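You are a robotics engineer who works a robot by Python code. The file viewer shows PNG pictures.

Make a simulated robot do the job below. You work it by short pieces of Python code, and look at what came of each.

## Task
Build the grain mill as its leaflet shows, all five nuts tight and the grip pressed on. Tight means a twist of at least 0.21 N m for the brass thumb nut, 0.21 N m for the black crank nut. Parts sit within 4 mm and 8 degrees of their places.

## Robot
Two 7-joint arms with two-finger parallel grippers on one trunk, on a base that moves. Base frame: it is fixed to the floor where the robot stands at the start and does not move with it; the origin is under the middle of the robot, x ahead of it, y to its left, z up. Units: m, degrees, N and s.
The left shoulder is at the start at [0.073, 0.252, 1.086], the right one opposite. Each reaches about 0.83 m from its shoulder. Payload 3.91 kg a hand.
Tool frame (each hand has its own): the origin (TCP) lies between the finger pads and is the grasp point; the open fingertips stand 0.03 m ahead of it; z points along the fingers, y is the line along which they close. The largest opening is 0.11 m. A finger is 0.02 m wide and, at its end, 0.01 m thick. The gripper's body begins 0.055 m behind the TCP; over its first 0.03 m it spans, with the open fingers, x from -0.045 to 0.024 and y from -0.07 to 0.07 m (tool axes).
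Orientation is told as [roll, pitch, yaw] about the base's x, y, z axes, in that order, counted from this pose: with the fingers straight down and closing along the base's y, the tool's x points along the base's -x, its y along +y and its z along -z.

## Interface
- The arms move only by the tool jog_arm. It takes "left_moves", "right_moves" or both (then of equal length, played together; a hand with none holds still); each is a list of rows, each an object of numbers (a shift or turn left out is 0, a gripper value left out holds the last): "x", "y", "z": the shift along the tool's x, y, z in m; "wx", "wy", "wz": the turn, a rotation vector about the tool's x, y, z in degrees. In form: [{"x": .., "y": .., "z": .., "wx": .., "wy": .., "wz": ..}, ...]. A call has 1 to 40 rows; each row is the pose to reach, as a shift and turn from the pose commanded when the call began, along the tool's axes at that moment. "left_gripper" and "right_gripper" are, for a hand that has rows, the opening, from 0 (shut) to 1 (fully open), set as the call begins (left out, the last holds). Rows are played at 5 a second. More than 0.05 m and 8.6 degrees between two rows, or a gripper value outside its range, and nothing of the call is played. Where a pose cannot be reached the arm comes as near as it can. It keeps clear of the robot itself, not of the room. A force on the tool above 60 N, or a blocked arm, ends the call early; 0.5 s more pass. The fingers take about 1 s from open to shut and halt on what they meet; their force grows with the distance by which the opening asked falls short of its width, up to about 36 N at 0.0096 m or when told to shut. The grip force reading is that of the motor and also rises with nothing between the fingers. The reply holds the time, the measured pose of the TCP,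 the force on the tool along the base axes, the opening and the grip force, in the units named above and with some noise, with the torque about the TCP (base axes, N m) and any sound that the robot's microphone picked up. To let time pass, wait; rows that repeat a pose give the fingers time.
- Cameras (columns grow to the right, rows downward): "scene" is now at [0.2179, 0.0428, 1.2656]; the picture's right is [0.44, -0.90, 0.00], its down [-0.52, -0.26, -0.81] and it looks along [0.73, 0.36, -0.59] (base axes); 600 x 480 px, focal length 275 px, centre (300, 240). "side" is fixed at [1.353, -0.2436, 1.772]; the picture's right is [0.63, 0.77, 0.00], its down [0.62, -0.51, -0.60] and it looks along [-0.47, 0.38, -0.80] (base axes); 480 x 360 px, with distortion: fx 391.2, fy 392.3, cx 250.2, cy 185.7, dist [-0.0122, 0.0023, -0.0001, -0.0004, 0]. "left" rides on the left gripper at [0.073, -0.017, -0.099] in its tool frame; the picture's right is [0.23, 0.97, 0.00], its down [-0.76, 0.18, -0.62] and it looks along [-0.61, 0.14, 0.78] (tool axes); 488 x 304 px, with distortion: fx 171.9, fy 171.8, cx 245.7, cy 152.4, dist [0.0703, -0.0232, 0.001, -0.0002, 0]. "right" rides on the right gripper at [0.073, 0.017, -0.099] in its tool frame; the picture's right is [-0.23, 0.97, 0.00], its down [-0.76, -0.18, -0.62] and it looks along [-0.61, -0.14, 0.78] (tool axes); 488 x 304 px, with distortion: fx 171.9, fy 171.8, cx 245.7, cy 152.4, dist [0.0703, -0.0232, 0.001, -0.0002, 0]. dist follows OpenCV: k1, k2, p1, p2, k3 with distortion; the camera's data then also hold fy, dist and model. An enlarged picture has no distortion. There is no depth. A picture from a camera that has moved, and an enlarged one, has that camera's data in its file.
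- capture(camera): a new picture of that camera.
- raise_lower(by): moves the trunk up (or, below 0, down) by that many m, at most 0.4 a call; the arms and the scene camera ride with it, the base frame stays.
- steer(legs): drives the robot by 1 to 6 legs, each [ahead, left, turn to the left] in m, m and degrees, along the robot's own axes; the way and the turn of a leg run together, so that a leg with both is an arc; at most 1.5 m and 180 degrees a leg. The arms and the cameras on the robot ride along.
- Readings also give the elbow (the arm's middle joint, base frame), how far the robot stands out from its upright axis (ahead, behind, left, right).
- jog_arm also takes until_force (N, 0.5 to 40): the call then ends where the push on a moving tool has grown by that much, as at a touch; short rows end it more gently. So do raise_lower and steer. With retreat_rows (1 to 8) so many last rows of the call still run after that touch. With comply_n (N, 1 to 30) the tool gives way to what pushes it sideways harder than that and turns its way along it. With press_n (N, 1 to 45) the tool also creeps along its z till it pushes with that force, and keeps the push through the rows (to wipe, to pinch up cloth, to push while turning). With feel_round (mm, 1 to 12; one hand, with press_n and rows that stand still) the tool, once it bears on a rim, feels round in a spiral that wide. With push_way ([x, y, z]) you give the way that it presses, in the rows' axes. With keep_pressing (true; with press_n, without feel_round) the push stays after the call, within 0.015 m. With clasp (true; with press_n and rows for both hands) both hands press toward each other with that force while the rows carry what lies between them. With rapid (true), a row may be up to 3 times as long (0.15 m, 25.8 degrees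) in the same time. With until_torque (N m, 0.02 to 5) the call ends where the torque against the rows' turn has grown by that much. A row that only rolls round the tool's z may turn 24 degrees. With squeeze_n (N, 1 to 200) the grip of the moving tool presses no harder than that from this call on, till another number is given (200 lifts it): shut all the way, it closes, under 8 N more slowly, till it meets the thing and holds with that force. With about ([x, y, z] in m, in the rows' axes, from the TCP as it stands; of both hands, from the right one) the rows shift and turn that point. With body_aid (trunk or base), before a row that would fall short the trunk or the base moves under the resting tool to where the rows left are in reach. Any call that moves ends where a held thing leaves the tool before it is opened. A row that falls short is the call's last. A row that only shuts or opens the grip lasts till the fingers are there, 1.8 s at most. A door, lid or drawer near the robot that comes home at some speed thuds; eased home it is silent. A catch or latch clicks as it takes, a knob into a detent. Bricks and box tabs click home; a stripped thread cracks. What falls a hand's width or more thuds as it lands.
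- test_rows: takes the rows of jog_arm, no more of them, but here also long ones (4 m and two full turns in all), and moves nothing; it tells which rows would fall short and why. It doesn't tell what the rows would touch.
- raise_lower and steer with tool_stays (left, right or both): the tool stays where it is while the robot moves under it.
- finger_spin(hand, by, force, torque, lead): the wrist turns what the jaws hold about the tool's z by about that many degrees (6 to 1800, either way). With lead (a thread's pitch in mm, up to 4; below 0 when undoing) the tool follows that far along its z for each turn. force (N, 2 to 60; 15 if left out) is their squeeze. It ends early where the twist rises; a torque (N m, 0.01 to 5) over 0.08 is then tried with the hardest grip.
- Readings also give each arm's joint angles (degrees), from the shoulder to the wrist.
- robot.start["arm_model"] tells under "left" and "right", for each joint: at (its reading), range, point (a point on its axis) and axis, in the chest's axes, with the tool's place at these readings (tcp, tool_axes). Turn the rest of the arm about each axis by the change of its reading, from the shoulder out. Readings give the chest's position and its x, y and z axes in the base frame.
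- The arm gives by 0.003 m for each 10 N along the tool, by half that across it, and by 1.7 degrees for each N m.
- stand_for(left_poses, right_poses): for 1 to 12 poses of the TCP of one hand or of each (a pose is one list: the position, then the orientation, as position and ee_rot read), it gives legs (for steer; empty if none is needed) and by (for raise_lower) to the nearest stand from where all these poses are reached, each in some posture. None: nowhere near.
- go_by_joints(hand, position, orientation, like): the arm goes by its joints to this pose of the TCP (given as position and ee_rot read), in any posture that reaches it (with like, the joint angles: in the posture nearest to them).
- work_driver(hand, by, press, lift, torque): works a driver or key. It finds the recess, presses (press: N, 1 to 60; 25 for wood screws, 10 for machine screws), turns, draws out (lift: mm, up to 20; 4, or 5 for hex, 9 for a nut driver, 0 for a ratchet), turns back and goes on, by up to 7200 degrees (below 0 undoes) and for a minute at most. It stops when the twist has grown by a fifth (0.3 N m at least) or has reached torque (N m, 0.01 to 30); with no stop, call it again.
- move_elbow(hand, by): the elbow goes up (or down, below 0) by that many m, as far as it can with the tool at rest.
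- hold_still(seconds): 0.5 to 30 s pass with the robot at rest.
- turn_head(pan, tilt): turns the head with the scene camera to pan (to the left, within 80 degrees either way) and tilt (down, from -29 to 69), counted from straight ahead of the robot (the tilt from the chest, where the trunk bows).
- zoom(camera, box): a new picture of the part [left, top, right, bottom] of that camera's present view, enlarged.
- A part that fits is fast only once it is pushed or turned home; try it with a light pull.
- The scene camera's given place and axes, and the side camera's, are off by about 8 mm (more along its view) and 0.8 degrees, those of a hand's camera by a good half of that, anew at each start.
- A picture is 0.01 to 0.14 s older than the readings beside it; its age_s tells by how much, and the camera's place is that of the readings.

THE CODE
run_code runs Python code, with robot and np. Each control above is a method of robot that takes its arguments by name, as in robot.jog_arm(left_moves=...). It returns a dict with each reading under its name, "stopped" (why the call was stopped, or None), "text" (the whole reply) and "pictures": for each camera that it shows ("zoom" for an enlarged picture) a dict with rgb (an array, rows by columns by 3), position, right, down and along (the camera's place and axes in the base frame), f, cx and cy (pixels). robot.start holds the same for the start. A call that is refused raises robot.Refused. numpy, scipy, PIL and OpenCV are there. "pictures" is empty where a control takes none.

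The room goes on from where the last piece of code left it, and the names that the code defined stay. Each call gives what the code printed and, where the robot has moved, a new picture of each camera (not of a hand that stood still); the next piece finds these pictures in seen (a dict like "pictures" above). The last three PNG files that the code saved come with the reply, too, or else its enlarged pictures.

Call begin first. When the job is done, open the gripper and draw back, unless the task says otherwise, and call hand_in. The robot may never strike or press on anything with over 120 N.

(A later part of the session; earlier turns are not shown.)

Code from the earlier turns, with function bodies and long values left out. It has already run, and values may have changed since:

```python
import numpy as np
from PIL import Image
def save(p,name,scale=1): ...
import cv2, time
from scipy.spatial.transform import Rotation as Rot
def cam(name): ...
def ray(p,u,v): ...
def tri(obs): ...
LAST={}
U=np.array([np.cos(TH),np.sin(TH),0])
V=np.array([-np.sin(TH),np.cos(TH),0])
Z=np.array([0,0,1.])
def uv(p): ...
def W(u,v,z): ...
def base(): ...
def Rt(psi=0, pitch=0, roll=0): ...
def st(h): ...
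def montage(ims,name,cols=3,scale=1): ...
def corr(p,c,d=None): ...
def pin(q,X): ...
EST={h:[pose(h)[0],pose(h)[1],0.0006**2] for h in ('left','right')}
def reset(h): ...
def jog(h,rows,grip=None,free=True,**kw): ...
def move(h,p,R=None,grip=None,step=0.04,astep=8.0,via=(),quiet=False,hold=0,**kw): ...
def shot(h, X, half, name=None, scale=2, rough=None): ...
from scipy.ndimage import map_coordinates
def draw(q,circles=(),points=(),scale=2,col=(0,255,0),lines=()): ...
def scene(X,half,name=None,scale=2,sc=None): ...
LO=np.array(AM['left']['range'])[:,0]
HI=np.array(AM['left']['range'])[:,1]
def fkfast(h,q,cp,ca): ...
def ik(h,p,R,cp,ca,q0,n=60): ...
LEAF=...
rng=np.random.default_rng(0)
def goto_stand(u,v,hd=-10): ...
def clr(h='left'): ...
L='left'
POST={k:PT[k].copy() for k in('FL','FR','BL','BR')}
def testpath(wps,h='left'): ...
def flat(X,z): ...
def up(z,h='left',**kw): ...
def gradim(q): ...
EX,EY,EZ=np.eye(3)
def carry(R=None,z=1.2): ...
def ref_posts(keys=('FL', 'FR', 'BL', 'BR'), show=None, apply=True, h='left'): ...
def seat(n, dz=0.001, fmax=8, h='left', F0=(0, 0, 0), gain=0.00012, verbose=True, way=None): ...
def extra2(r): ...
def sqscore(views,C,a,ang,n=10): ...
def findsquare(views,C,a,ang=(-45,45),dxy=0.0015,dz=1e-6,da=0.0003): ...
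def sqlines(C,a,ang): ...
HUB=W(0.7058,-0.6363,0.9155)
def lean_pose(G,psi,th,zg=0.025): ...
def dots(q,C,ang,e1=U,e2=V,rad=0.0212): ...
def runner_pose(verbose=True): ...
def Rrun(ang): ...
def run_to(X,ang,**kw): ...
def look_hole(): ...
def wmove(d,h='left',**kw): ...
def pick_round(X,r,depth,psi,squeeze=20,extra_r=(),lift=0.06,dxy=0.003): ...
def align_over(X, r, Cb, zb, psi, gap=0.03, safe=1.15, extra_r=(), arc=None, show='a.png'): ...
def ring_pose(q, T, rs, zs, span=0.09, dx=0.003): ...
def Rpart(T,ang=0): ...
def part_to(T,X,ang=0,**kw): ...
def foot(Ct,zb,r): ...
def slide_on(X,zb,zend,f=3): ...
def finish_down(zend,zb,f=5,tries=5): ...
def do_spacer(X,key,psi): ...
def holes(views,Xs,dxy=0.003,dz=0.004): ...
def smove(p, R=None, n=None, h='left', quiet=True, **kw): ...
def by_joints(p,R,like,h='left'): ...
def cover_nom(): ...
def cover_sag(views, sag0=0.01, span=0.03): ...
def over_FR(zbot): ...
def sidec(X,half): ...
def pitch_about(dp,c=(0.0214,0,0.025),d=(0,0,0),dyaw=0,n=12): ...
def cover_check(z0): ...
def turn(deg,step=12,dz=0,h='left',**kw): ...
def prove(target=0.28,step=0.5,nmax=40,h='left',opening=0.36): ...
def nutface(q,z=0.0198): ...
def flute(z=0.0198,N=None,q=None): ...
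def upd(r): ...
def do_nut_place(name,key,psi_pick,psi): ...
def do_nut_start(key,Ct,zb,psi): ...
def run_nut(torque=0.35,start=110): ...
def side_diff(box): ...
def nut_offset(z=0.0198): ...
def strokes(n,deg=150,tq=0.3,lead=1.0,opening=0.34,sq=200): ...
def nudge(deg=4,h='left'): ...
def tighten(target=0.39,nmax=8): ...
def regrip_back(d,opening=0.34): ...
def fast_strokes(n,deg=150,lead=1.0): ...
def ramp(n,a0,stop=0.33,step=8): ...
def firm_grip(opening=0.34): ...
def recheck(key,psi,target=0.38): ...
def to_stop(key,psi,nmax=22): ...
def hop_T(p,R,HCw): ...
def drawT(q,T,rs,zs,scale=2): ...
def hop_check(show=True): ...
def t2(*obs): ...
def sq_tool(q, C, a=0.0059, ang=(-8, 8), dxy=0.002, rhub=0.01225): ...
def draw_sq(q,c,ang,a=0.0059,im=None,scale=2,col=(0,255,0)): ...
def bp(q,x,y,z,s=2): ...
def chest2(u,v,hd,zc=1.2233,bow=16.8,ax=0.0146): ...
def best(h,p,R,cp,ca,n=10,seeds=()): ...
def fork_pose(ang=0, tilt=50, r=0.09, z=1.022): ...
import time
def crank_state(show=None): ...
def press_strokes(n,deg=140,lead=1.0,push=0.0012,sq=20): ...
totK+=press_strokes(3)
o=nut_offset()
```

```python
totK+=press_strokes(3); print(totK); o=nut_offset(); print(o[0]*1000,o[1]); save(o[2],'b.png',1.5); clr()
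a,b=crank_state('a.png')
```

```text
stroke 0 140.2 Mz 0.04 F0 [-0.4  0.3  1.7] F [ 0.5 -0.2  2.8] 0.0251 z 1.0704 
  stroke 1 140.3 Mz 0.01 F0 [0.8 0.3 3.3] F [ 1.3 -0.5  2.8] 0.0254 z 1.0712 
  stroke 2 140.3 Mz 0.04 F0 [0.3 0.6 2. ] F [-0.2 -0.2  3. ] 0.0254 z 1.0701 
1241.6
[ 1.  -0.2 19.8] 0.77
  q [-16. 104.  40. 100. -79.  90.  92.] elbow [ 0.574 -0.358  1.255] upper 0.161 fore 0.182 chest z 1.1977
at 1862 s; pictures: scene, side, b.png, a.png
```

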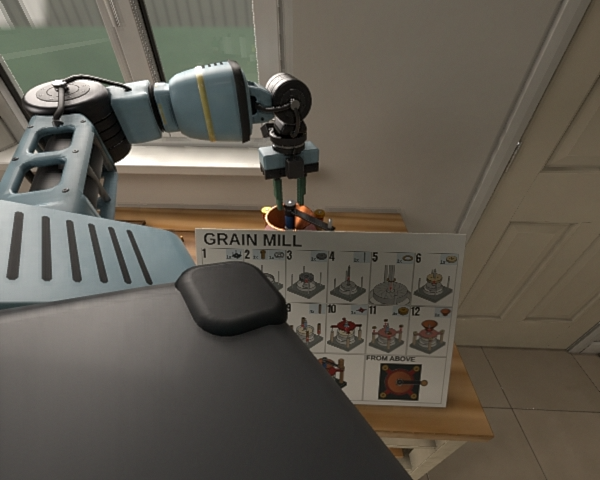

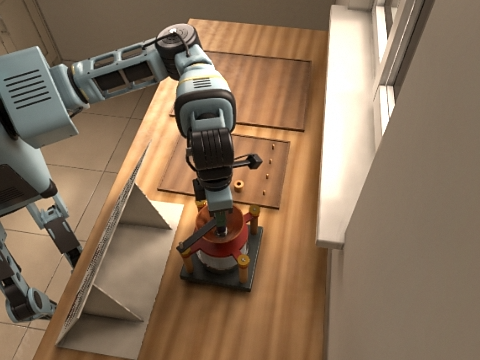

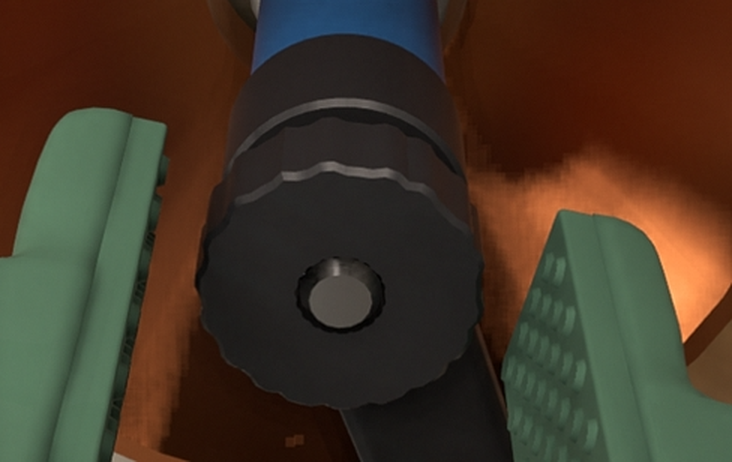

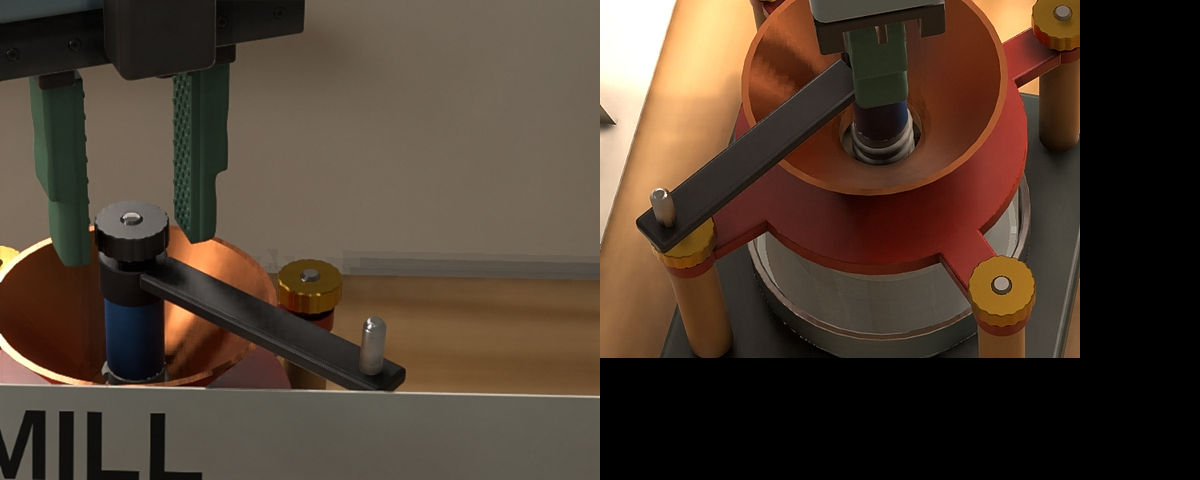

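```python
def crank_angle(a0,span=100,show=None):
    # bar direction from the side camera: both long edges of the bar's top
    s=sidec(flat(HUB,1.035),0.135); gx,gy=gradim(s); bestv=(-1,)
    g=cv2.cvtColor(np.asarray(s['rgb']).astype(np.uint8),cv2.COLOR_RGB2GRAY).astype(np.float32); rgb=np.asarray(s['rgb']).astype(np.float32)
    rs=np.linspace(0.04,0.10,25); res=[]
    for an in np.arange(a0-span,a0+span,0.25):
        d=Rot.from_euler('z',an,degrees=True).as_matrix()@(-V); e=np.cross(Z,d)
        X=flat(HUB,1.0345)+rs[:,None,None]*d+np.linspace(-0.0075,0.0075,7)[None,:,None]*e; p=pin(s,X)[0]
        c=np.stack([map_coordinates(rgb[...,k],[p[...,1],p[...,0]],order=1) for k in range(3)],-1)
        res.append((np.mean((np.abs(c[...,0]-c[...,2])<22)&(c[...,0]<110)&(c[...,0]>25)),an))
    res=np.array(res); m=res[:,0]>=res[:,0].max()-0.02; an=np.median(res[m,1])
    if show:
        d=Rot.from_euler('z',an,degrees=True).as_matrix()@(-V); Image.fromarray(draw(s,points=[flat(HUB,1.0555)+d*0.11,flat(HUB,1.035)+d*0.11],lines=[(flat(HUB,1.035)+d*0.02,flat(HUB,1.035)+d*0.12)])).save(show)
    return round(float(an),1),round(float(res[:,0].max()),2)
ca_=crank_angle(-35,span=40); print(ca_)
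for i in range(5):
    totK+=press_strokes(1,deg=70); c2_=crank_angle(ca_[0]-35,span=55,show='a.png'); print(totK,c2_)
    moved=ca_[0]-c2_[0]; ca_=c2_
    if moved>12: break
```

```text
(-34.6, 1.0)
  stroke 0 70.5 Mz 0.0 F0 [ 0.5 -0.2  2.8] F [0.1 1.  1.9] 0.0253 z 1.0714 
1312.1 (-35.6, 1.0)
  stroke 0 70.1 Mz 0.05 F0 [0. 0. 2.] F [-0.6  0.   2.5] 0.027 z 1.0688 
1382.1999999999998 (-48.2, 1.0)
at 1874 s; pictures: scene, side, a.png
```

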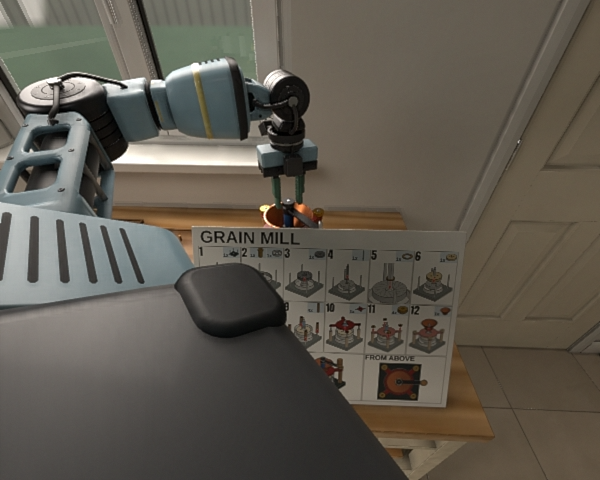

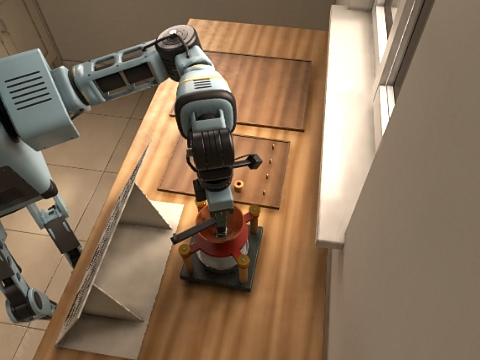

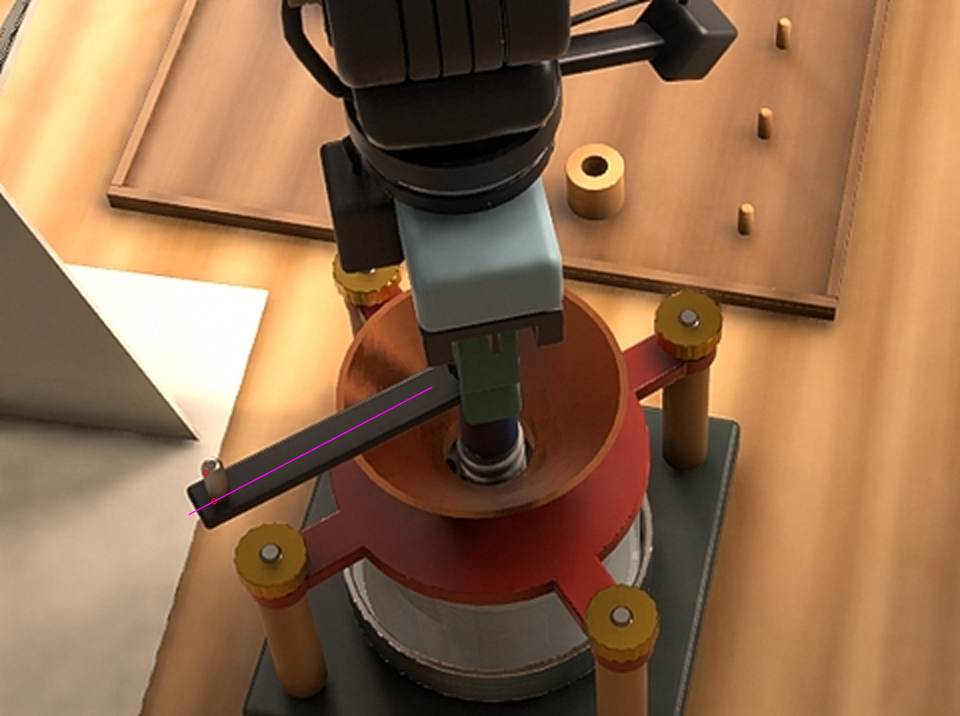

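```python
from scipy.spatial import cKDTree
def tool_spheres(h,op=0.0):
    s=-1 if h=='left' else 1; S=[]
    for z in (0.022,0.005,-0.015,-0.035,-0.05):
        for y in (-1,1): S.append([0,y*(op/2+0.007),z,0.012])
    for z in (-0.075,-0.105):
        for y in (-0.05,-0.025,0,0.025,0.05): S.append([0,y,z,0.032])
        for y in (-0.015,0.015): S.append([-0.028,y,z,0.022])
    S+=[[0.087,s*0.017,-0.112,0.028],[0.055,s*0.01,-0.135,0.018],[0,0,-0.14,0.045],[0,0,-0.19,0.06]]
    return np.array(S)
def arm_spheres(h,q,cp,ca,op=0.0):
    t,T,pts,_=fkfast(h,q,cp,ca); S=tool_spheres(h,op); A=np.c_[t+S[:,:3]@T.T,S[:,3]]
    F=[np.r_[pts[5]+(pts[3]-pts[5])*f,r] for f,r in [(0.2,0.045),(0.35,0.065),(0.5,0.068),(0.65,0.06),(0.8,0.055),(1.0,0.06)]]
    Ua=[np.r_[pts[3]+(pts[1]-pts[3])*f,0.062] for f in (0.2,0.4,0.6,0.8,1.0)]
    return np.vstack([A,F,Ua])
# leaflet with its two fins
fins=[W(u,v,z) for v in (-0.575,-0.86) for z in np.arange(0.86,1.06,0.015) for u in np.linspace(0.375+(z-0.855)*0.572,0.59-(z-0.855)*0.5,5)]
LT=cKDTree(np.vstack([LEAF,fins]))
def d_leaf(S): return (LT.query(S[:,:3])[0]-S[:,3]).min()
def d_ss(A,B): return (np.linalg.norm(A[:,None,:3]-B[None,:,:3],axis=2)-A[:,None,3]-B[None,:,3]).min()
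def sweep(h,psis,z=1.07):
    S=tool_spheres(h,0.04); return np.vstack([np.c_[flat(HUB,z)+S[:,:3]@Rt(p).T,S[:,3]] for p in psis])
def cands(h,p,R,cp,ca,n=8,seeds=()):
    out=[]
    for i in range(n+len(seeds)):
        q0=seeds[i] if i<len(seeds) else np.array([rng.uniform(-50,165),rng.uniform(0,130),rng.uniform(-140,140),rng.uniform(20,100),rng.uniform(-150,150),rng.uniform(-90,100),rng.uniform(-150,150)])
        q,pts=ik(h,p,R,cp,ca,q0,n=35)
        if q is not None: out.append(q)
    return out
t0=time.time(); resA=[]
SW=sweep('left',range(120,271,15))
for hd,v in [(20,-0.62),(20,-0.68),(26,-0.66),(26,-0.72),(32,-0.70),(32,-0.76),(38,-0.76),(38,-0.82),(44,-0.80),(44,-0.86)]:
    cp,ca=chest2(0.05,v,hd,zc=1.25,bow=15,ax=0.012)
    ql=cands('left',flat(HUB,1.07),Rt(200),cp,ca,n=10,seeds=[[-30,130,45,60,-70,80,70],[120,0,-128,33,-51,83,57]])
    if not ql: print(hd,v,'no left'); continue
    sl=sorted([(round(d_leaf(arm_spheres('left',q,cp,ca,0.04)),3),round(np.minimum(q-LO,HI-q).min()),list(np.round(q))) for q in ql],reverse=True)
    bestr=[]
    for an in (0,-25,-50):
        d=Rot.from_euler('z',an,degrees=True).as_matrix()@(-V); e=np.cross(Z,d); Xc=flat(HUB,1.032)+d*0.10-e*0.02
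        for az in (20,45,70):
            for tilt in (35,48):
              for flip in (0,180):
                R=Rt(az,-tilt)@Rot.from_euler('z',flip,degrees=True).as_matrix(); p=Xc-R@EZ*0.018
                S=tool_spheres('right'); St=np.c_[p+S[:,:3]@R.T,S[:,3]]; c0=min(d_leaf(St),d_ss(St,SW))
                if c0<0.012: continue
                for q in cands('right',p,R,cp,ca,n=3,seeds=[[110,10,-110,40,-20,70,90],[-20,120,-40,50,60,60,0]]):
                    A=arm_spheres('right',q,cp,ca); bestr.append((round(min(d_leaf(A),c0),3),round(d_leaf(A),3),round(np.minimum(q-LO,HI-q).min()),an,az,tilt,flip,[int(x) for x in q]))
    bestr.sort(reverse=True); print(hd,v,'L',[float(x) for x in sl[0][:2]],[int(x) for x in sl[0][2]],'\n     R',bestr[:2])
    if time.time()-t0>100: break
print(time.time()-t0)
```

```text
20 -0.62 L [0.135, 14.0] [126, 20, -133, 60, -54, 72, 69] 
     R [(np.float64(0.025), np.float64(0.025), 14, -25, 70, 35, 0, [111, -9, -122, 39, -26, 54, 116]), (np.float64(0.022), np.float64(0.027), 11, 0, 45, 35, 0, [115, -12, -133, 41, -24, 40, 141])]
20 -0.68 L [0.135, 13.0] [129, 29, -134, 69, -57, 70, 68] 
     R [(np.float64(0.025), np.float64(0.025), 6, -25, 70, 35, 0, [111, -16, -123, 35, -25, 54, 120]), (np.float64(0.022), np.float64(0.027), 8, 0, 45, 35, 0, [105, -14, -103, 36, 113, -49, -22])]
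26 -0.66 L [0.128, 14.0] [124, 15, -133, 55, -51, 73, 63] 
     R [(np.float64(0.03), np.float64(0.04), 11, 0, 70, 35, 0, [107, -12, -122, 23, -26, 61, 114]), (np.float64(0.03), np.float64(0.031), 13, 0, 70, 35, 0, [99, -10, -81, 23, 108, -68, -58])]
26 -0.72 L [0.132, 4.0] [130, -19, 142, 63, 46, 67, 12] 
     R [(np.float64(0.025), np.float64(0.025), 11, -25, 70, 35, 0, [115, -11, -126, 46, -25, 45, 127]), (np.float64(0.022), np.float64(0.027), 6, 0, 45, 35, 0, [120, -16, -139, 46, -22, 33, 153])]
32 -0.7 L [0.118, 17.0] [121, 11, -130, 49, -53, 76, 57] 
     R [(np.float64(0.03), np.float64(0.053), 20, 0, 70, 35, 0, [113, -3, -125, 42, -26, 49, 123]), (np.float64(0.025), np.float64(0.025), 27, 0, 70, 48, 0, [109, 4, -118, 50, -22, 40, 113])]
32 -0.76 L [0.127, 2.0] [128, -18, 145, 56, 42, 69, 13] 
     R [(np.float64(0.035), np.float64(0.035), 2, 0, 70, 48, 0, [116, -10, -144, 44, 18, 39, 99]), (np.float64(0.034), np.float64(0.035), 2, 0, 70, 48, 180, [116, -10, -145, 44, 18, 39, -80])]
38 -0.76 L [0.108, 19.0] [119, 8, -128, 42, 127, -78, -131] 
     R [(np.float64(0.034), np.float64(0.046), 2, 0, 70, 48, 180, [121, -1, -145, 58, -159, -31, 96]), (np.float64(0.034), np.float64(0.034), 25, 0, 70, 48, 0, [112, 6, -121, 57, -22, 32, 120])]
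38 -0.82 L [0.114, 14.0] [122, 15, -133, 47, 130, -75, -135] 
     R [(np.float64(0.039), np.float64(0.039), 8, 0, 70, 48, 0, [116, -7, -139, 50, 8, 31, 108]), (np.float64(0.032), np.float64(0.032), 21, 0, 70, 48, 0, [111, -2, -122, 50, -22, 32, 124])]
44 -0.8 L [0.092, 5.0] [115, -4, -142, 22, 143, -82, -145] 
     R [(np.float64(0.044), np.float64(0.044), 22, 0, 70, 48, 0, [115, 10, -125, 64, -22, 25, 126]), (np.float64(0.044), np.float64(0.044), 6, 0, 70, 48, 0, [115, 9, -126, 64, 158, -25, -54])]
44 -0.86 L [0.098, 7.0] [117, -14, 140, 30, 42, 80, 12] 
     R [(np.float64(0.041), np.float64(0.041), 21, 0, 70, 48, 0, [113, 0, -125, 55, -22, 26, 129]), (np.float64(0.034), np.float64(0.048), 2, 0, 70, 48, 180, [120, -6, -144, 55, 17, 25, -74])]
9.713581800460815
at 1874 s; pictures: none, as the robot has not moved
```

```python
t0=time.time()
SWr=sweep('right',range(0,360,15))
nuts_s=np.array([np.r_[flat(POST[k],0.977),0.016] for k in POST]); t_=np.linspace(0,2*np.pi,24,endpoint=False)
rim_s=np.c_[flat(HUB,1.013)+0.054*(np.cos(t_)[:,None]*U+np.sin(t_)[:,None]*V),np.full(24,0.003)]
MILL=np.vstack([nuts_s,rim_s])
for hd,v in [(46,-0.50),(52,-0.45),(52,-0.52),(58,-0.46),(58,-0.52),(58,-0.58),(64,-0.50),(64,-0.56),(70,-0.52)]:
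    cp,ca=chest2(0.05,v,hd,zc=1.25,bow=15,ax=0.012)
    ql=cands('right',flat(HUB,1.07),Rt(180),cp,ca,n=10,seeds=[[126,20,-133,60,-54,72,69],[-30,130,45,60,-70,80,70]])
    if not ql: print(hd,v,'no right'); continue
    sl=sorted([(round(d_leaf(arm_spheres('right',q,cp,ca,0.04)),3),round(np.minimum(q-LO,HI-q).min()),list(np.round(q))) for q in ql],reverse=True)
    bestr=[]
    for an in (-180,-160,-140):
        d=Rot.from_euler('z',an,degrees=True).as_matrix()@(-V)
        for daz in (0,):
            az=an+90+daz   # fingers point at the hub
            for tilt in (45,60,75):
              for flip in (0,180):
                R=Rt(az,-tilt)@Rot.from_euler('z',flip,degrees=True).as_matrix(); p=flat(HUB,1.032)+d*0.10-R@EZ*0.018
                S=tool_spheres('left',0.022); St=np.c_[p+S[:,:3]@R.T,S[:,3]]; c0=min(d_leaf(St),d_ss(St,SWr))
                if c0<0.012: continue
                for q in cands('left',p,R,cp,ca,n=3,seeds=[[110,10,-110,40,-20,70,90],[-20,70,50,60,-70,70,-100]]):
                    A=arm_spheres('left',q,cp,ca); bestr.append((round(float(min(d_leaf(A),0.09)+c0*0.3),3),round(float(d_leaf(A)),3),round(float(c0),3),round(np.minimum(q-LO,HI-q).min()),an,az,tilt,flip,[int(x) for x in q]))
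    bestr.sort(reverse=True); print(hd,v,'R',[float(x) for x in sl[0][:2]],[int(x) for x in sl[0][2]],'\n     L',bestr[:2])
print(time.time()-t0)
```

```text
46 -0.5 R [0.107, 21.0] [118, 10, -126, 43, -56, 79, 29] 
     L [(0.079, 0.064, 0.049, 39, -160, -70, 75, 0, [91, 16, -96, 65, -11, 22, 88]), (0.079, 0.064, 0.049, 37, -160, -70, 75, 180, [76, 14, -67, 64, -60, 32, -63])]
52 -0.45 R [0.12, 17.0] [125, 28, -130, 60, -59, 74, 32] 
     L [(0.079, 0.064, 0.049, 22, -160, -70, 75, 0, [91, -1, -96, 48, -12, 27, 88]), (0.079, 0.064, 0.049, 20, -160, -70, 75, 180, [78, -3, -66, 48, -60, 35, -69])]
52 -0.52 R [0.125, 3.0] [128, -19, 144, 55, 43, 70, -7] 
     L [(0.079, 0.064, 0.049, 31, -160, -70, 75, 0, [93, 8, -100, 55, -4, 29, 83]), (0.079, 0.064, 0.049, 31, -160, -70, 75, 0, [91, 8, -96, 55, -11, 30, 87])]
58 -0.46 R [0.133, 2.0] [-49, 145, 42, 70, -57, 70, 36] 
     L [(0.079, 0.064, 0.049, 11, -160, -70, 75, 0, [90, -12, -96, 34, -12, 36, 87]), (0.079, 0.064, 0.049, 9, -160, -70, 75, 180, [80, -14, -64, 33, -57, 43, -79])]
58 -0.52 R [0.133, 5.0] [130, -18, 138, 66, -130, -68, 166] 
     L [(0.079, 0.064, 0.049, 20, -160, -70, 75, 0, [91, -3, -96, 42, -11, 37, 86]), (0.079, 0.064, 0.049, 18, -160, -70, 75, 180, [79, -5, -65, 42, -55, 44, -77])]
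58 -0.58 R [0.131, 2.0] [130, -19, 145, 60, 43, 68, -3] 
     L [(0.079, 0.064, 0.049, 27, -160, -70, 75, 0, [91, 3, -96, 45, -10, 41, 84]), (0.079, 0.064, 0.049, 25, -160, -70, 75, 180, [79, 2, -65, 45, -52, 48, -79])]
64 -0.5 R [0.138, 9.0] [131, -14, 133, 77, -127, -65, 158] 
     L []
64 -0.56 R [0.138, 13.0] [130, 34, -134, 72, -60, 71, 47] 
     L [(0.079, 0.064, 0.049, 9, -160, -70, 75, 0, [90, -14, -96, 22, -10, 52, 83]), (0.079, 0.064, 0.049, 8, -160, -70, 75, 180, [83, -15, -63, 22, -50, 55, -88])]
70 -0.52 R [0.138, 11.0] [-37, 136, 29, 83, -56, 64, 45] 
     L []
12.640892744064331
at 1874 s; pictures: none, as the robot has not moved
```

```python
for i in range(5):
    need=ca_[0]+160
    if need<4: break
    totK+=press_strokes(1,deg=min(need,60),lead=0.0,push=0.0008); c2_=crank_angle(ca_[0]-30,span=45,show='a.png'); print(totK,c2_); ca_=c2_
o=nut_offset(); print(o[0]*1000,o[1]); save(o[2],'b.png',1.5); st(L)
```

```text
stroke 0 60.0 Mz 0.02 F0 [-0.1  0.2  2.4] F [ 0.  -0.1  3. ] 0.0255 z 1.0703 
1442.1999999999998 (-88.2, 1.0)
  stroke 0 60.5 Mz -0.01 F0 [-0.6  0.3  2.8] F [-0.3  0.9  2. ] 0.0269 z 1.0702 
1502.6999999999998 (-149.2, 0.89)
  stroke 0 10.8 Mz 0.02 F0 [0.4 1.2 2.6] F [-0.3  0.8  2.4] 0.0265 z 1.0712 
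1513.4999999999998 (-149.3, 0.87)
  stroke 0 10.8 Mz 0.01 F0 [-0.3  1.3  1.6] F [0.8 0.2 0.2] 0.0255 z 1.0699 
1524.2999999999997 (-149.8, 0.91)
  stroke 0 10.3 Mz 0.01 F0 [0.  0.8 1. ] F [-0.8  0.2  0.4] 0.0254 z 1.0691 
1534.5999999999997 (-148.8, 0.9)
[ 1.1  0.2 19.8] 0.78
left uvz [ 0.707  -0.6368  1.0696] rpy [   0.    -0.1 -156.9] F [-0.1 -0.4  0.3] M [-0.    0.01 -0.01] w 0.0375 gf 0.2
at 1898 s; pictures: scene, side, a.png, b.png
```

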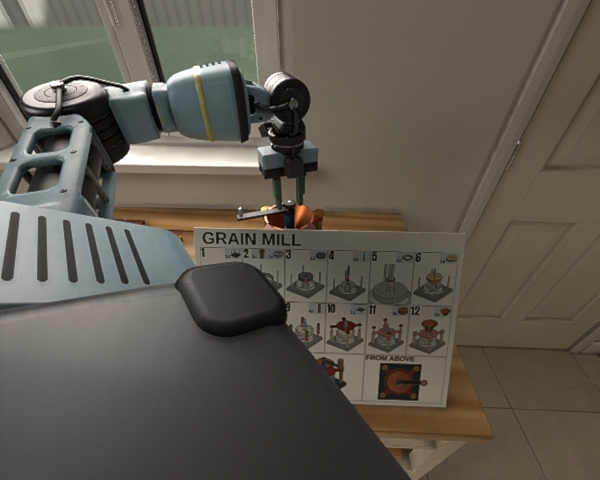

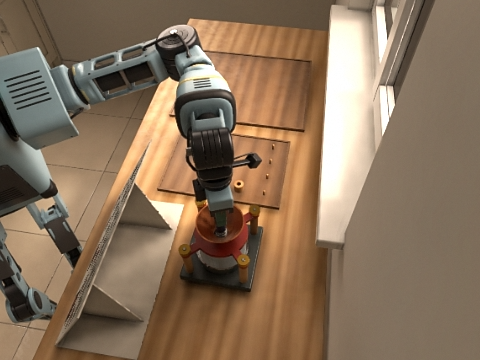

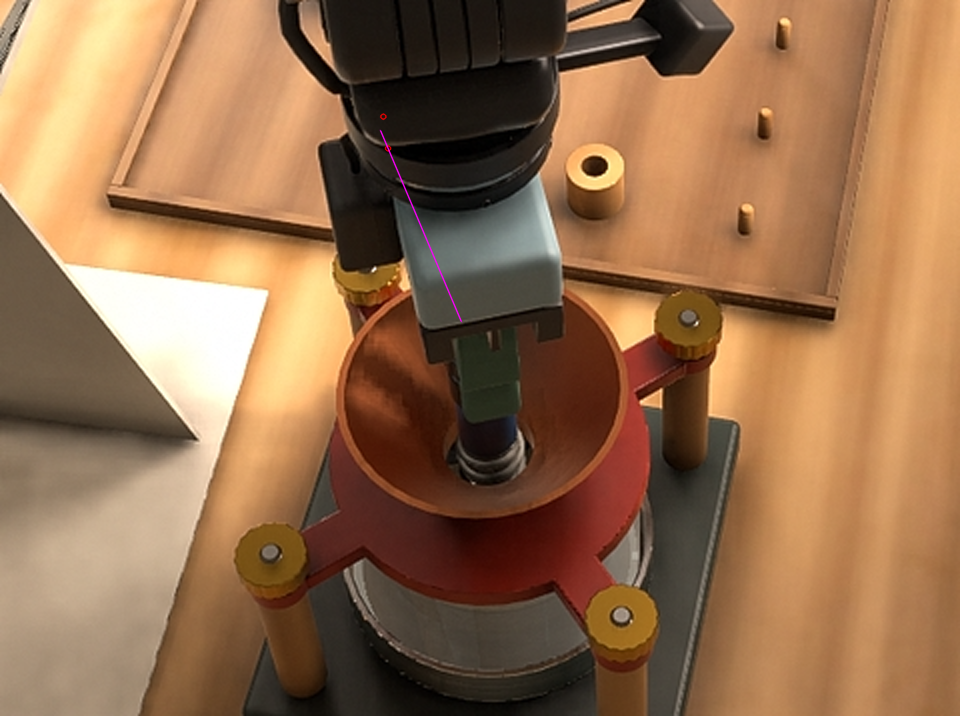

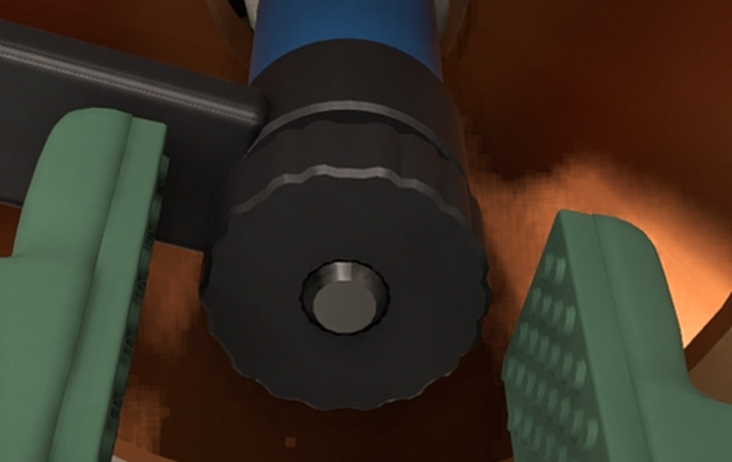

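```python
p,R=EST[L][:2]; print('nut by hand',uv(p+R@o[0]))
r=move(L,flat(EST[L][0],1.13),step=0.015,until_force=3,quiet=True)
move(L,flat(HUB,1.13)+V*0.05,Rt(180),quiet=True,hold=2); clr()
qa=shot(L,flat(HUB,1.04)+V*0.055,0.06); sb=scene(flat(HUB,1.04)+V*0.055,0.05)
montage([draw(qa,scale=1),draw(sb,scale=1)],'a.png',2,scale=1.5)
```

```text
nut by hand [ 0.708  -0.6363  1.0502]
  q [ -2.  97.  41. 100. -81. 106.  67.] elbow [ 0.561 -0.328  1.231] upper 0.165 fore 0.194 chest z 1.1946
at 1903 s; pictures: scene, left, side, a.png
```

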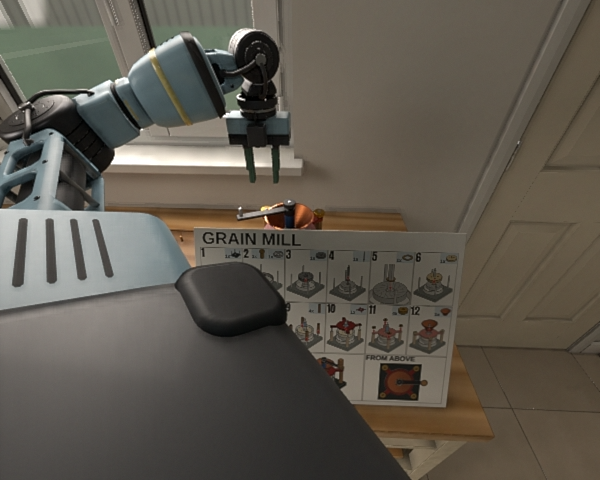

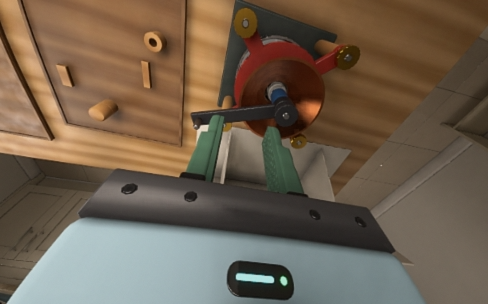

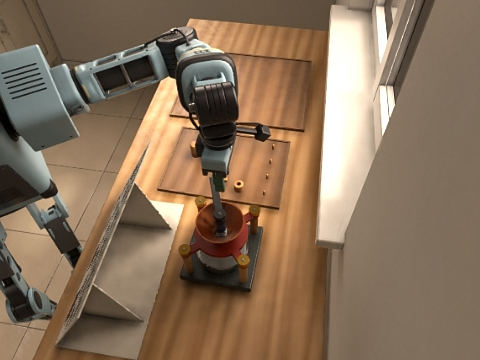

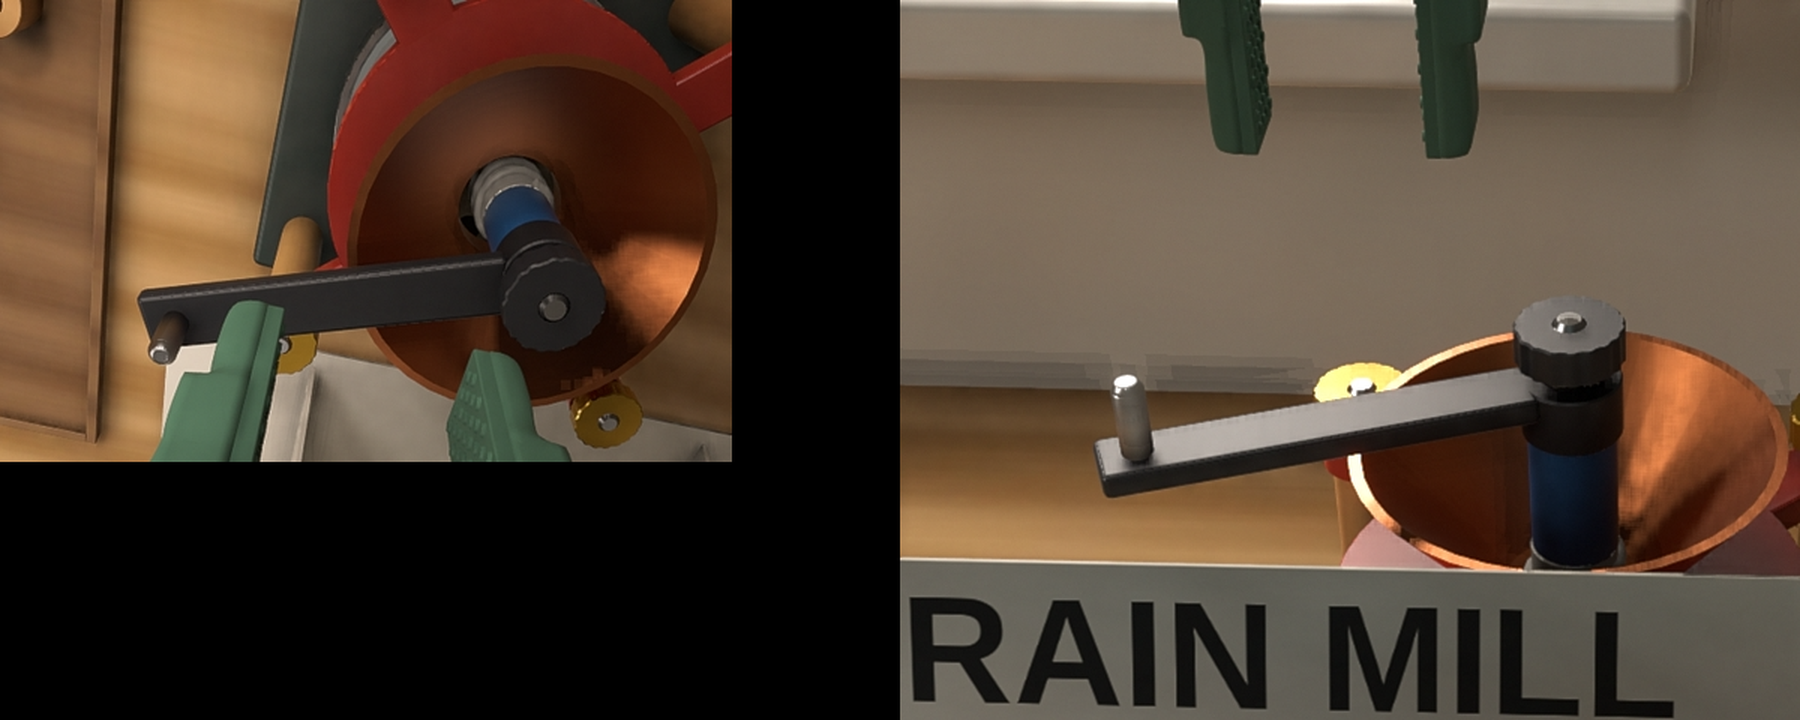

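```python
f=lambda x:(x+0.5)/1.5-0.5
PINW,e=tri([(qa,f(160),f(351)),(sb,f(226),f(382))]); print('pin',uv(PINW),e)
TIPW,e=tri([(qa,f(554),f(309)),(sb,f(670),f(319))]); print('tip',uv(TIPW),e)
d=uv(PINW-TIPW); print(np.hypot(d[0],d[1]),np.degrees(np.arctan2(d[0],-d[1])))
up(1.17); move(L,W(0.66,-0.55,1.17),Rt(90),quiet=True); move(L,W(0.66,-0.55,1.17),Rt(0),quiet=True); clr()
print(LAST['stands out'],LAST['trunk travel left (down, up)'], uv(LAST['right_position']), uv(LAST['right_elbow']))
```

```text
pin [ 0.6704 -0.5345  1.0541] [0.0, 0.0]
tip [ 0.7066 -0.6365  1.0517] [0.0001, 0.0001]
0.10824396274922977 -160.47810776518318
  q [  46.  110.  -10.  109.  -68.   99. -114.] elbow [ 0.512 -0.287  1.298] upper 0.211 fore 0.24 chest z 1.194
[0.445, 0.28, 0.637, 0.572] [-0.446, 0.069] [ 0.0555 -1.1084  1.2927] [-0.2131 -1.0918  1.3334]
at 1909 s; pictures: scene, left, side
```

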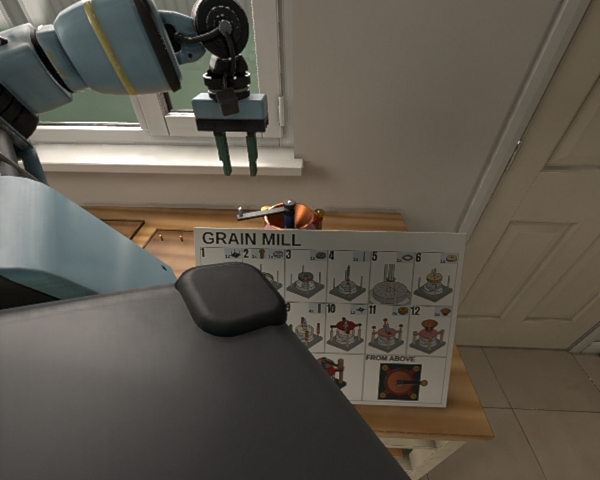

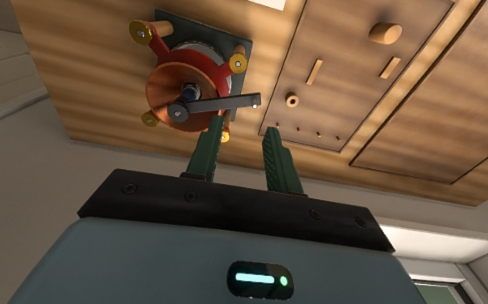

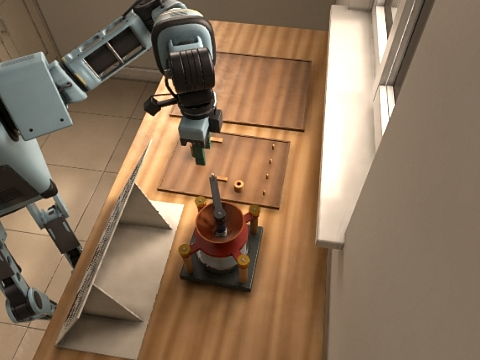

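```python
r=upd(robot.raise_lower(by=0.05)); reset('left'); reset('right'); print(r['stopped'],LAST['chest position'],LAST['trunk travel left (down, up)']); st(L)
goto_stand(-0.12,-0.52,hd=53)
r=upd(robot.turn_head(pan=-15,tilt=35)); reset('left'); reset('right')
st(L); st('right'); clr(); clr('right'); print(LAST['stands out'],LAST['stops so far'])
```

```text
None [0.4495, -0.4245, 1.2458] [-0.496, 0.019]
left uvz [ 0.6596 -0.5521  1.2178] rpy [ 0.2 -0.1 -0.2] F [ 1.  -1.1  0.7] M [-0.    0.01  0.01] w 0.0375 gf 0.0
steer None (array([-0.1204, -0.5231]), 53.3)
left uvz [0.0996 0.0512 1.219 ] rpy [ 0.2 -0.2 62.9] F [ 0.  -0.1 -0.1] M [0.01 0.02 0.02] w 0.0375 gf 0.0
right uvz [ 0.3228 -0.7399  1.3417] rpy [ 0.  -0.1 11.3] F [-0.3  0.7  0.2] M [ 0.01 -0.01  0.  ] w 0.1099 gf 0.1
  q [  23.  107.    4.  104.  -70.  100. -113.] elbow [-0.203  0.044  1.345] upper 0.688 fore 0.757 chest z 1.2456
  q [ 141.   51.  -92.   96.  -61.  115. -130.] elbow [ 0.171 -0.965  1.387] upper 0.447 fore 0.44 chest z 1.2456
[0.445, 0.28, 0.639, 0.562] 1
at 1918 s; pictures: scene, right, left, side
```

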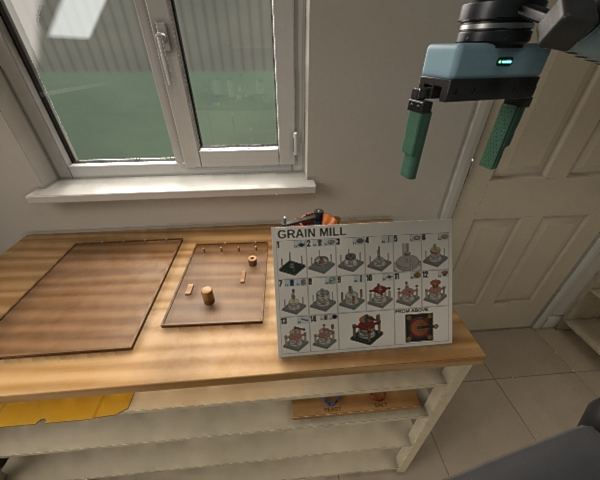

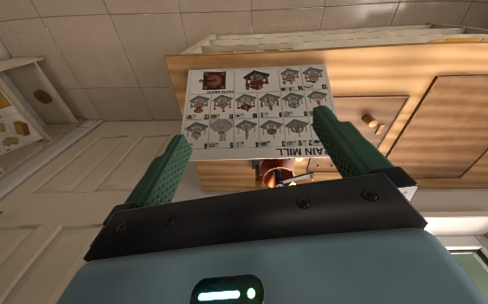

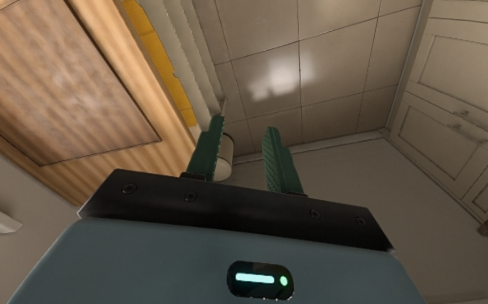

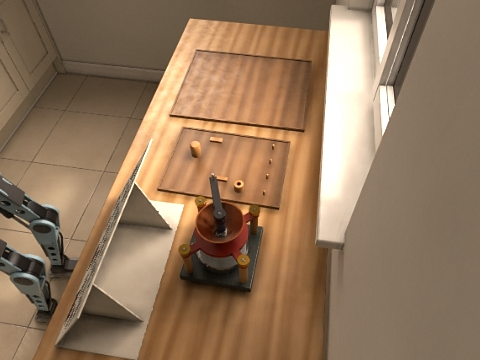

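```python
z1=robot.zoom(camera='scene',box=[270,305,345,365])['pictures']['zoom']
z2=robot.zoom(camera='scene',box=[330,295,405,355])['pictures']['zoom']
montage([z1,z2],'a.png',2,scale=1.4)
sc=corr(cam('scene'),'scene')
for px_ in [(100,384),(300,366),(480,352)]:
    o_,d_=ray(sc,*px_); print(uv(o_+d_*(0.853-o_[2])/d_[2]))
print([ (m,robot.__getattribute__(m).__doc__) for m in ['stand_for']][:1])
```

```text
[ 0.3417 -0.1221  0.853 ]
[ 0.3466 -0.5513  0.853 ]
[ 0.3459 -0.9783  0.853 ]
Traceback (most recent call last):
  File "code195", line 7, in <module>
    print([ (m,robot.__getattribute__(m).__doc__) for m in ['stand_for']][:1])
               ~~~~~~~~~~~~~~~~~~~~~~^^^
AttributeError: 'Robot' object has no attribute 'stand_for'
at 1918 s; pictures: a.png
```

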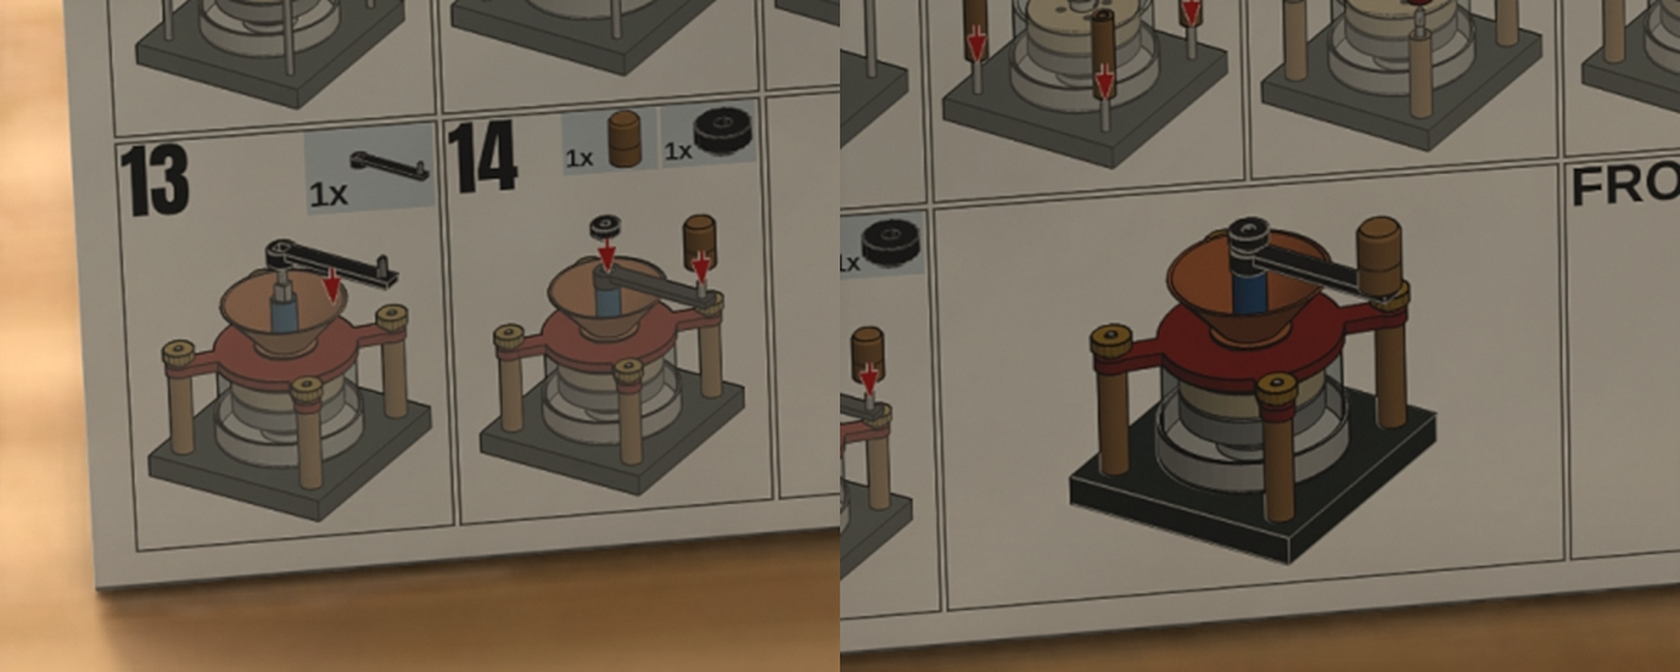

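```python
cpn=np.array(LAST['chest position']); can=LAST['chest axes']; (bu,bv),hd_=base(); DU=W(0.04-bu,-0.53-bv,0); print(uv(cpn),np.degrees(np.arcsin(-can[0][2])))
an=-160.5; dK=Rot.from_euler('z',an,degrees=True).as_matrix()@(-V)
for zc,bow in ((cpn[2],None),(1.20,20)):
  cp,ca=(cpn+DU,can) if bow is None else chest2(0.04,-0.53,53.3,zc=zc,bow=bow,ax=0.025)
  print('zc',zc)
  for tilt in (60,72,82):
    for flip in (0,180):
        R=Rt(an+90,-tilt)@Rot.from_euler('z',flip,degrees=True).as_matrix(); p=flat(HUB,1.032)+dK*0.10-R@EZ*0.018
        out=[]
        for q in cands('left',p,R,cp,ca,n=14,seeds=[LAST['left_joint angles'],[20,80,0,60,-70,70,-100]]):
            A=arm_spheres('left',q,cp,ca,0.022); out.append((round(float(d_leaf(A)),3),round(float(d_ss(A,SWr)),3),round(np.minimum(q-LO,HI-q).min()),[int(x) for x in q]))
        print(tilt,flip,out[:2],'\n      best',sorted(out,key=lambda x:-(min(x[0],0.06)+x[2]*0.001))[:1])
  for z in (1.07,1.14):
    qs=cands('right',flat(HUB,z),Rt(150),cp,ca,n=0,seeds=[LAST['right_joint angles'],[125,28,-130,60,-59,74,32]])
    print('R',z,[(round(float(d_leaf(arm_spheres('right',q,cp,ca))),3),[int(x) for x in q]) for q in qs])
```

```text
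[-0.1213 -0.5207  1.2456] 12.087193038756002
zc 1.2456
60 0 [(0.052, 0.05, 2, [108, -9, -144, 41, -144, -41, -98]), (0.052, 0.049, 2, [70, -20, 0, 41, -135, 75, 112])] 
      best [(0.052, 0.049, 23, [87, 0, -79, 41, 124, -46, -63])]
60 180 [(0.052, 0.027, 8, [107, -7, -138, 41, -152, -40, 84]), (0.052, 0.027, 23, [88, 0, -80, 41, -55, 46, -63])] 
      best [(0.052, 0.027, 23, [88, 0, -80, 41, -55, 46, -63])]
72 0 [(0.063, 0.049, 2, [104, -7, -145, 41, -126, -45, -115]), (0.063, 0.049, 23, [80, 0, -69, 41, 129, -45, -76])] 
      best [(0.063, 0.049, 23, [80, 0, -69, 41, 129, -45, -76])]
72 180 [(0.063, 0.049, 17, [71, -5, -39, 41, -84, 56, -70]), (0.063, 0.049, 12, [86, 1, -87, 41, 152, -40, 95])] 
      best [(0.063, 0.049, 23, [78, 0, -64, 41, 122, -46, 105])]
82 0 [(0.07, 0.049, 18, [96, -3, -129, 37, -135, -47, -119]), (0.07, 0.049, 2, [90, 0, -108, 37, -162, -43, -111])] 
      best [(0.07, 0.049, 24, [85, 0, -94, 37, -2, 42, 76])]
82 180 [(0.07, 0.049, 16, [69, -7, -36, 37, -73, 55, -83]), (0.07, 0.049, 24, [82, 0, -83, 37, -16, 43, -98])] 
      best [(0.07, 0.049, 24, [82, 0, -83, 37, -16, 43, -98])]
R 1.07 [(0.112, [118, 15, -131, 45, -52, 76, 61])]
R 1.14 [(0.158, [123, 14, -130, 41, -50, 84, 59])]
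zc 1.2
60 0 [(0.052, 0.049, 30, [102, 6, -86, 57, -54, 40, 127]), (0.052, 0.049, 29, [111, 5, -105, 57, -27, 34, 115])] 
      best [(0.052, 0.049, 30, [102, 6, -86, 57, -54, 40, 127])]
60 180 [(0.052, 0.027, 29, [99, 6, -81, 57, -61, 43, -49]), (0.052, 0.027, 29, [97, 5, -76, 57, 112, -45, 131])] 
      best [(0.052, 0.027, 29, [99, 6, -81, 57, -61, 43, -49])]
72 0 [(0.063, 0.049, 20, [76, -3, -36, 59, -95, 58, 124]), (0.063, 0.049, 30, [89, 7, -69, 59, 119, -40, -60])] 
      best [(0.063, 0.049, 32, [94, 8, -79, 59, -47, 36, 114])]
72 180 [(0.063, 0.049, 17, [74, -6, -29, 59, 78, -62, 123]), (0.063, 0.049, 15, [72, -8, -25, 59, 74, -65, 123])] 
      best [(0.063, 0.049, 31, [106, 8, -103, 59, -8, 30, -85])]
82 0 [(0.07, 0.049, 21, [112, 4, -125, 57, -132, -38, -125]), (0.07, 0.049, 25, [76, 1, -46, 57, 108, -47, -67])] 
      best [(0.07, 0.049, 32, [100, 9, -99, 57, 5, 32, 76])]
82 180 [(0.07, 0.049, 20, [73, -2, -36, 57, 96, -53, 113]), (0.07, 0.049, 32, [90, 8, -77, 57, -30, 34, -83])] 
      best [(0.07, 0.049, 32, [90, 8, -77, 57, -30, 34, -83])]
R 1.07 [(0.11, [133, 19, -130, 56, -53, 78, 66])]
R 1.14 [(0.155, [138, 17, -128, 50, -51, 86, 63])]
at 1918 s; pictures: none, as the robot has not moved
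```

```python
RF=Rt(an+270,78); PF=flat(HUB,1.032)+dK*0.10-RF@EZ*0.018; print(uv(PF),uv(RF@EZ),uv(RF@EX))
PS=PF+dK*0.20+Z*0.10-DU; print(uv(PS))
mid=(W(0.36,-0.10,1.20),Rt(85,35))
t=testpath([mid,(PS,RF)]); print(t)
if t.startswith('every'):
    move(L,PS,RF,via=[mid],quiet=True,step=0.03,grip=0.26); st(L); clr()
```

```text
[ 0.6665 -0.5254  1.0357] [ 0.3265 -0.922  -0.2079] [ 0.0694 -0.196   0.9781]
[ 0.4393 -0.33    1.1357]
left hand would fall short: row 8 (row 8: joint 1, 2 at its end (1 is at the shoulder); short by 0.005 m and 1.0 degrees; another posture of the arm reaches the last pose; with body_aid the robot looks for a place from which the rows are in reach)
at 1918 s; pictures: scene, side
```

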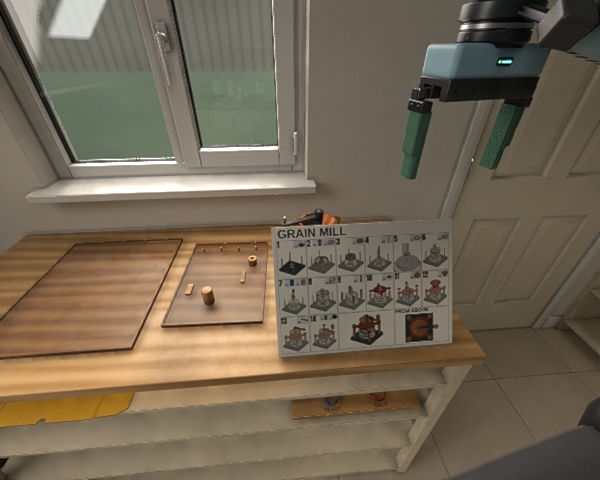

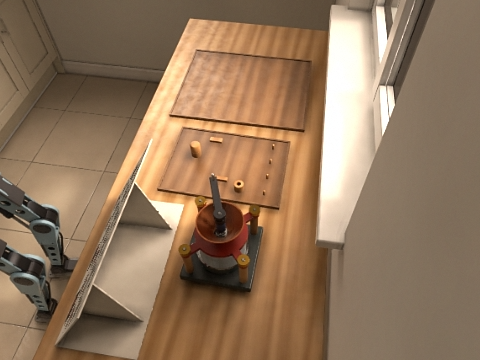

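```python
P1=W(0.36,-0.20,1.18)
qs=cands('left',P1,RF,cpn,can,n=0,seeds=[[85,25,-80,70,-20,30,-95]]); print(np.round(qs))
r=by_joints(P1,RF,qs[0]); clr()
print(testpath([(PS,RF),(PF-DU+dK*0.0+Z*0.1,RF)]))
```

```text
[[ 96.  58. -85.  85. -18.  55. -82.]]
None
left uvz [ 0.3597 -0.1999  1.1801] rpy [ -1.6  77.7 108. ] F [ 0.3  0.8 -0.8] M [0.01 0.01 0.01] w 0.0375 gf 0.1
  q [ 95.  58. -84.  85. -18.  56. -82.] elbow [-0.007  0.031  1.221] upper 0.686 fore 0.54 chest z 1.2457
every row is in reach
at 1922 s; pictures: scene, left, side
```

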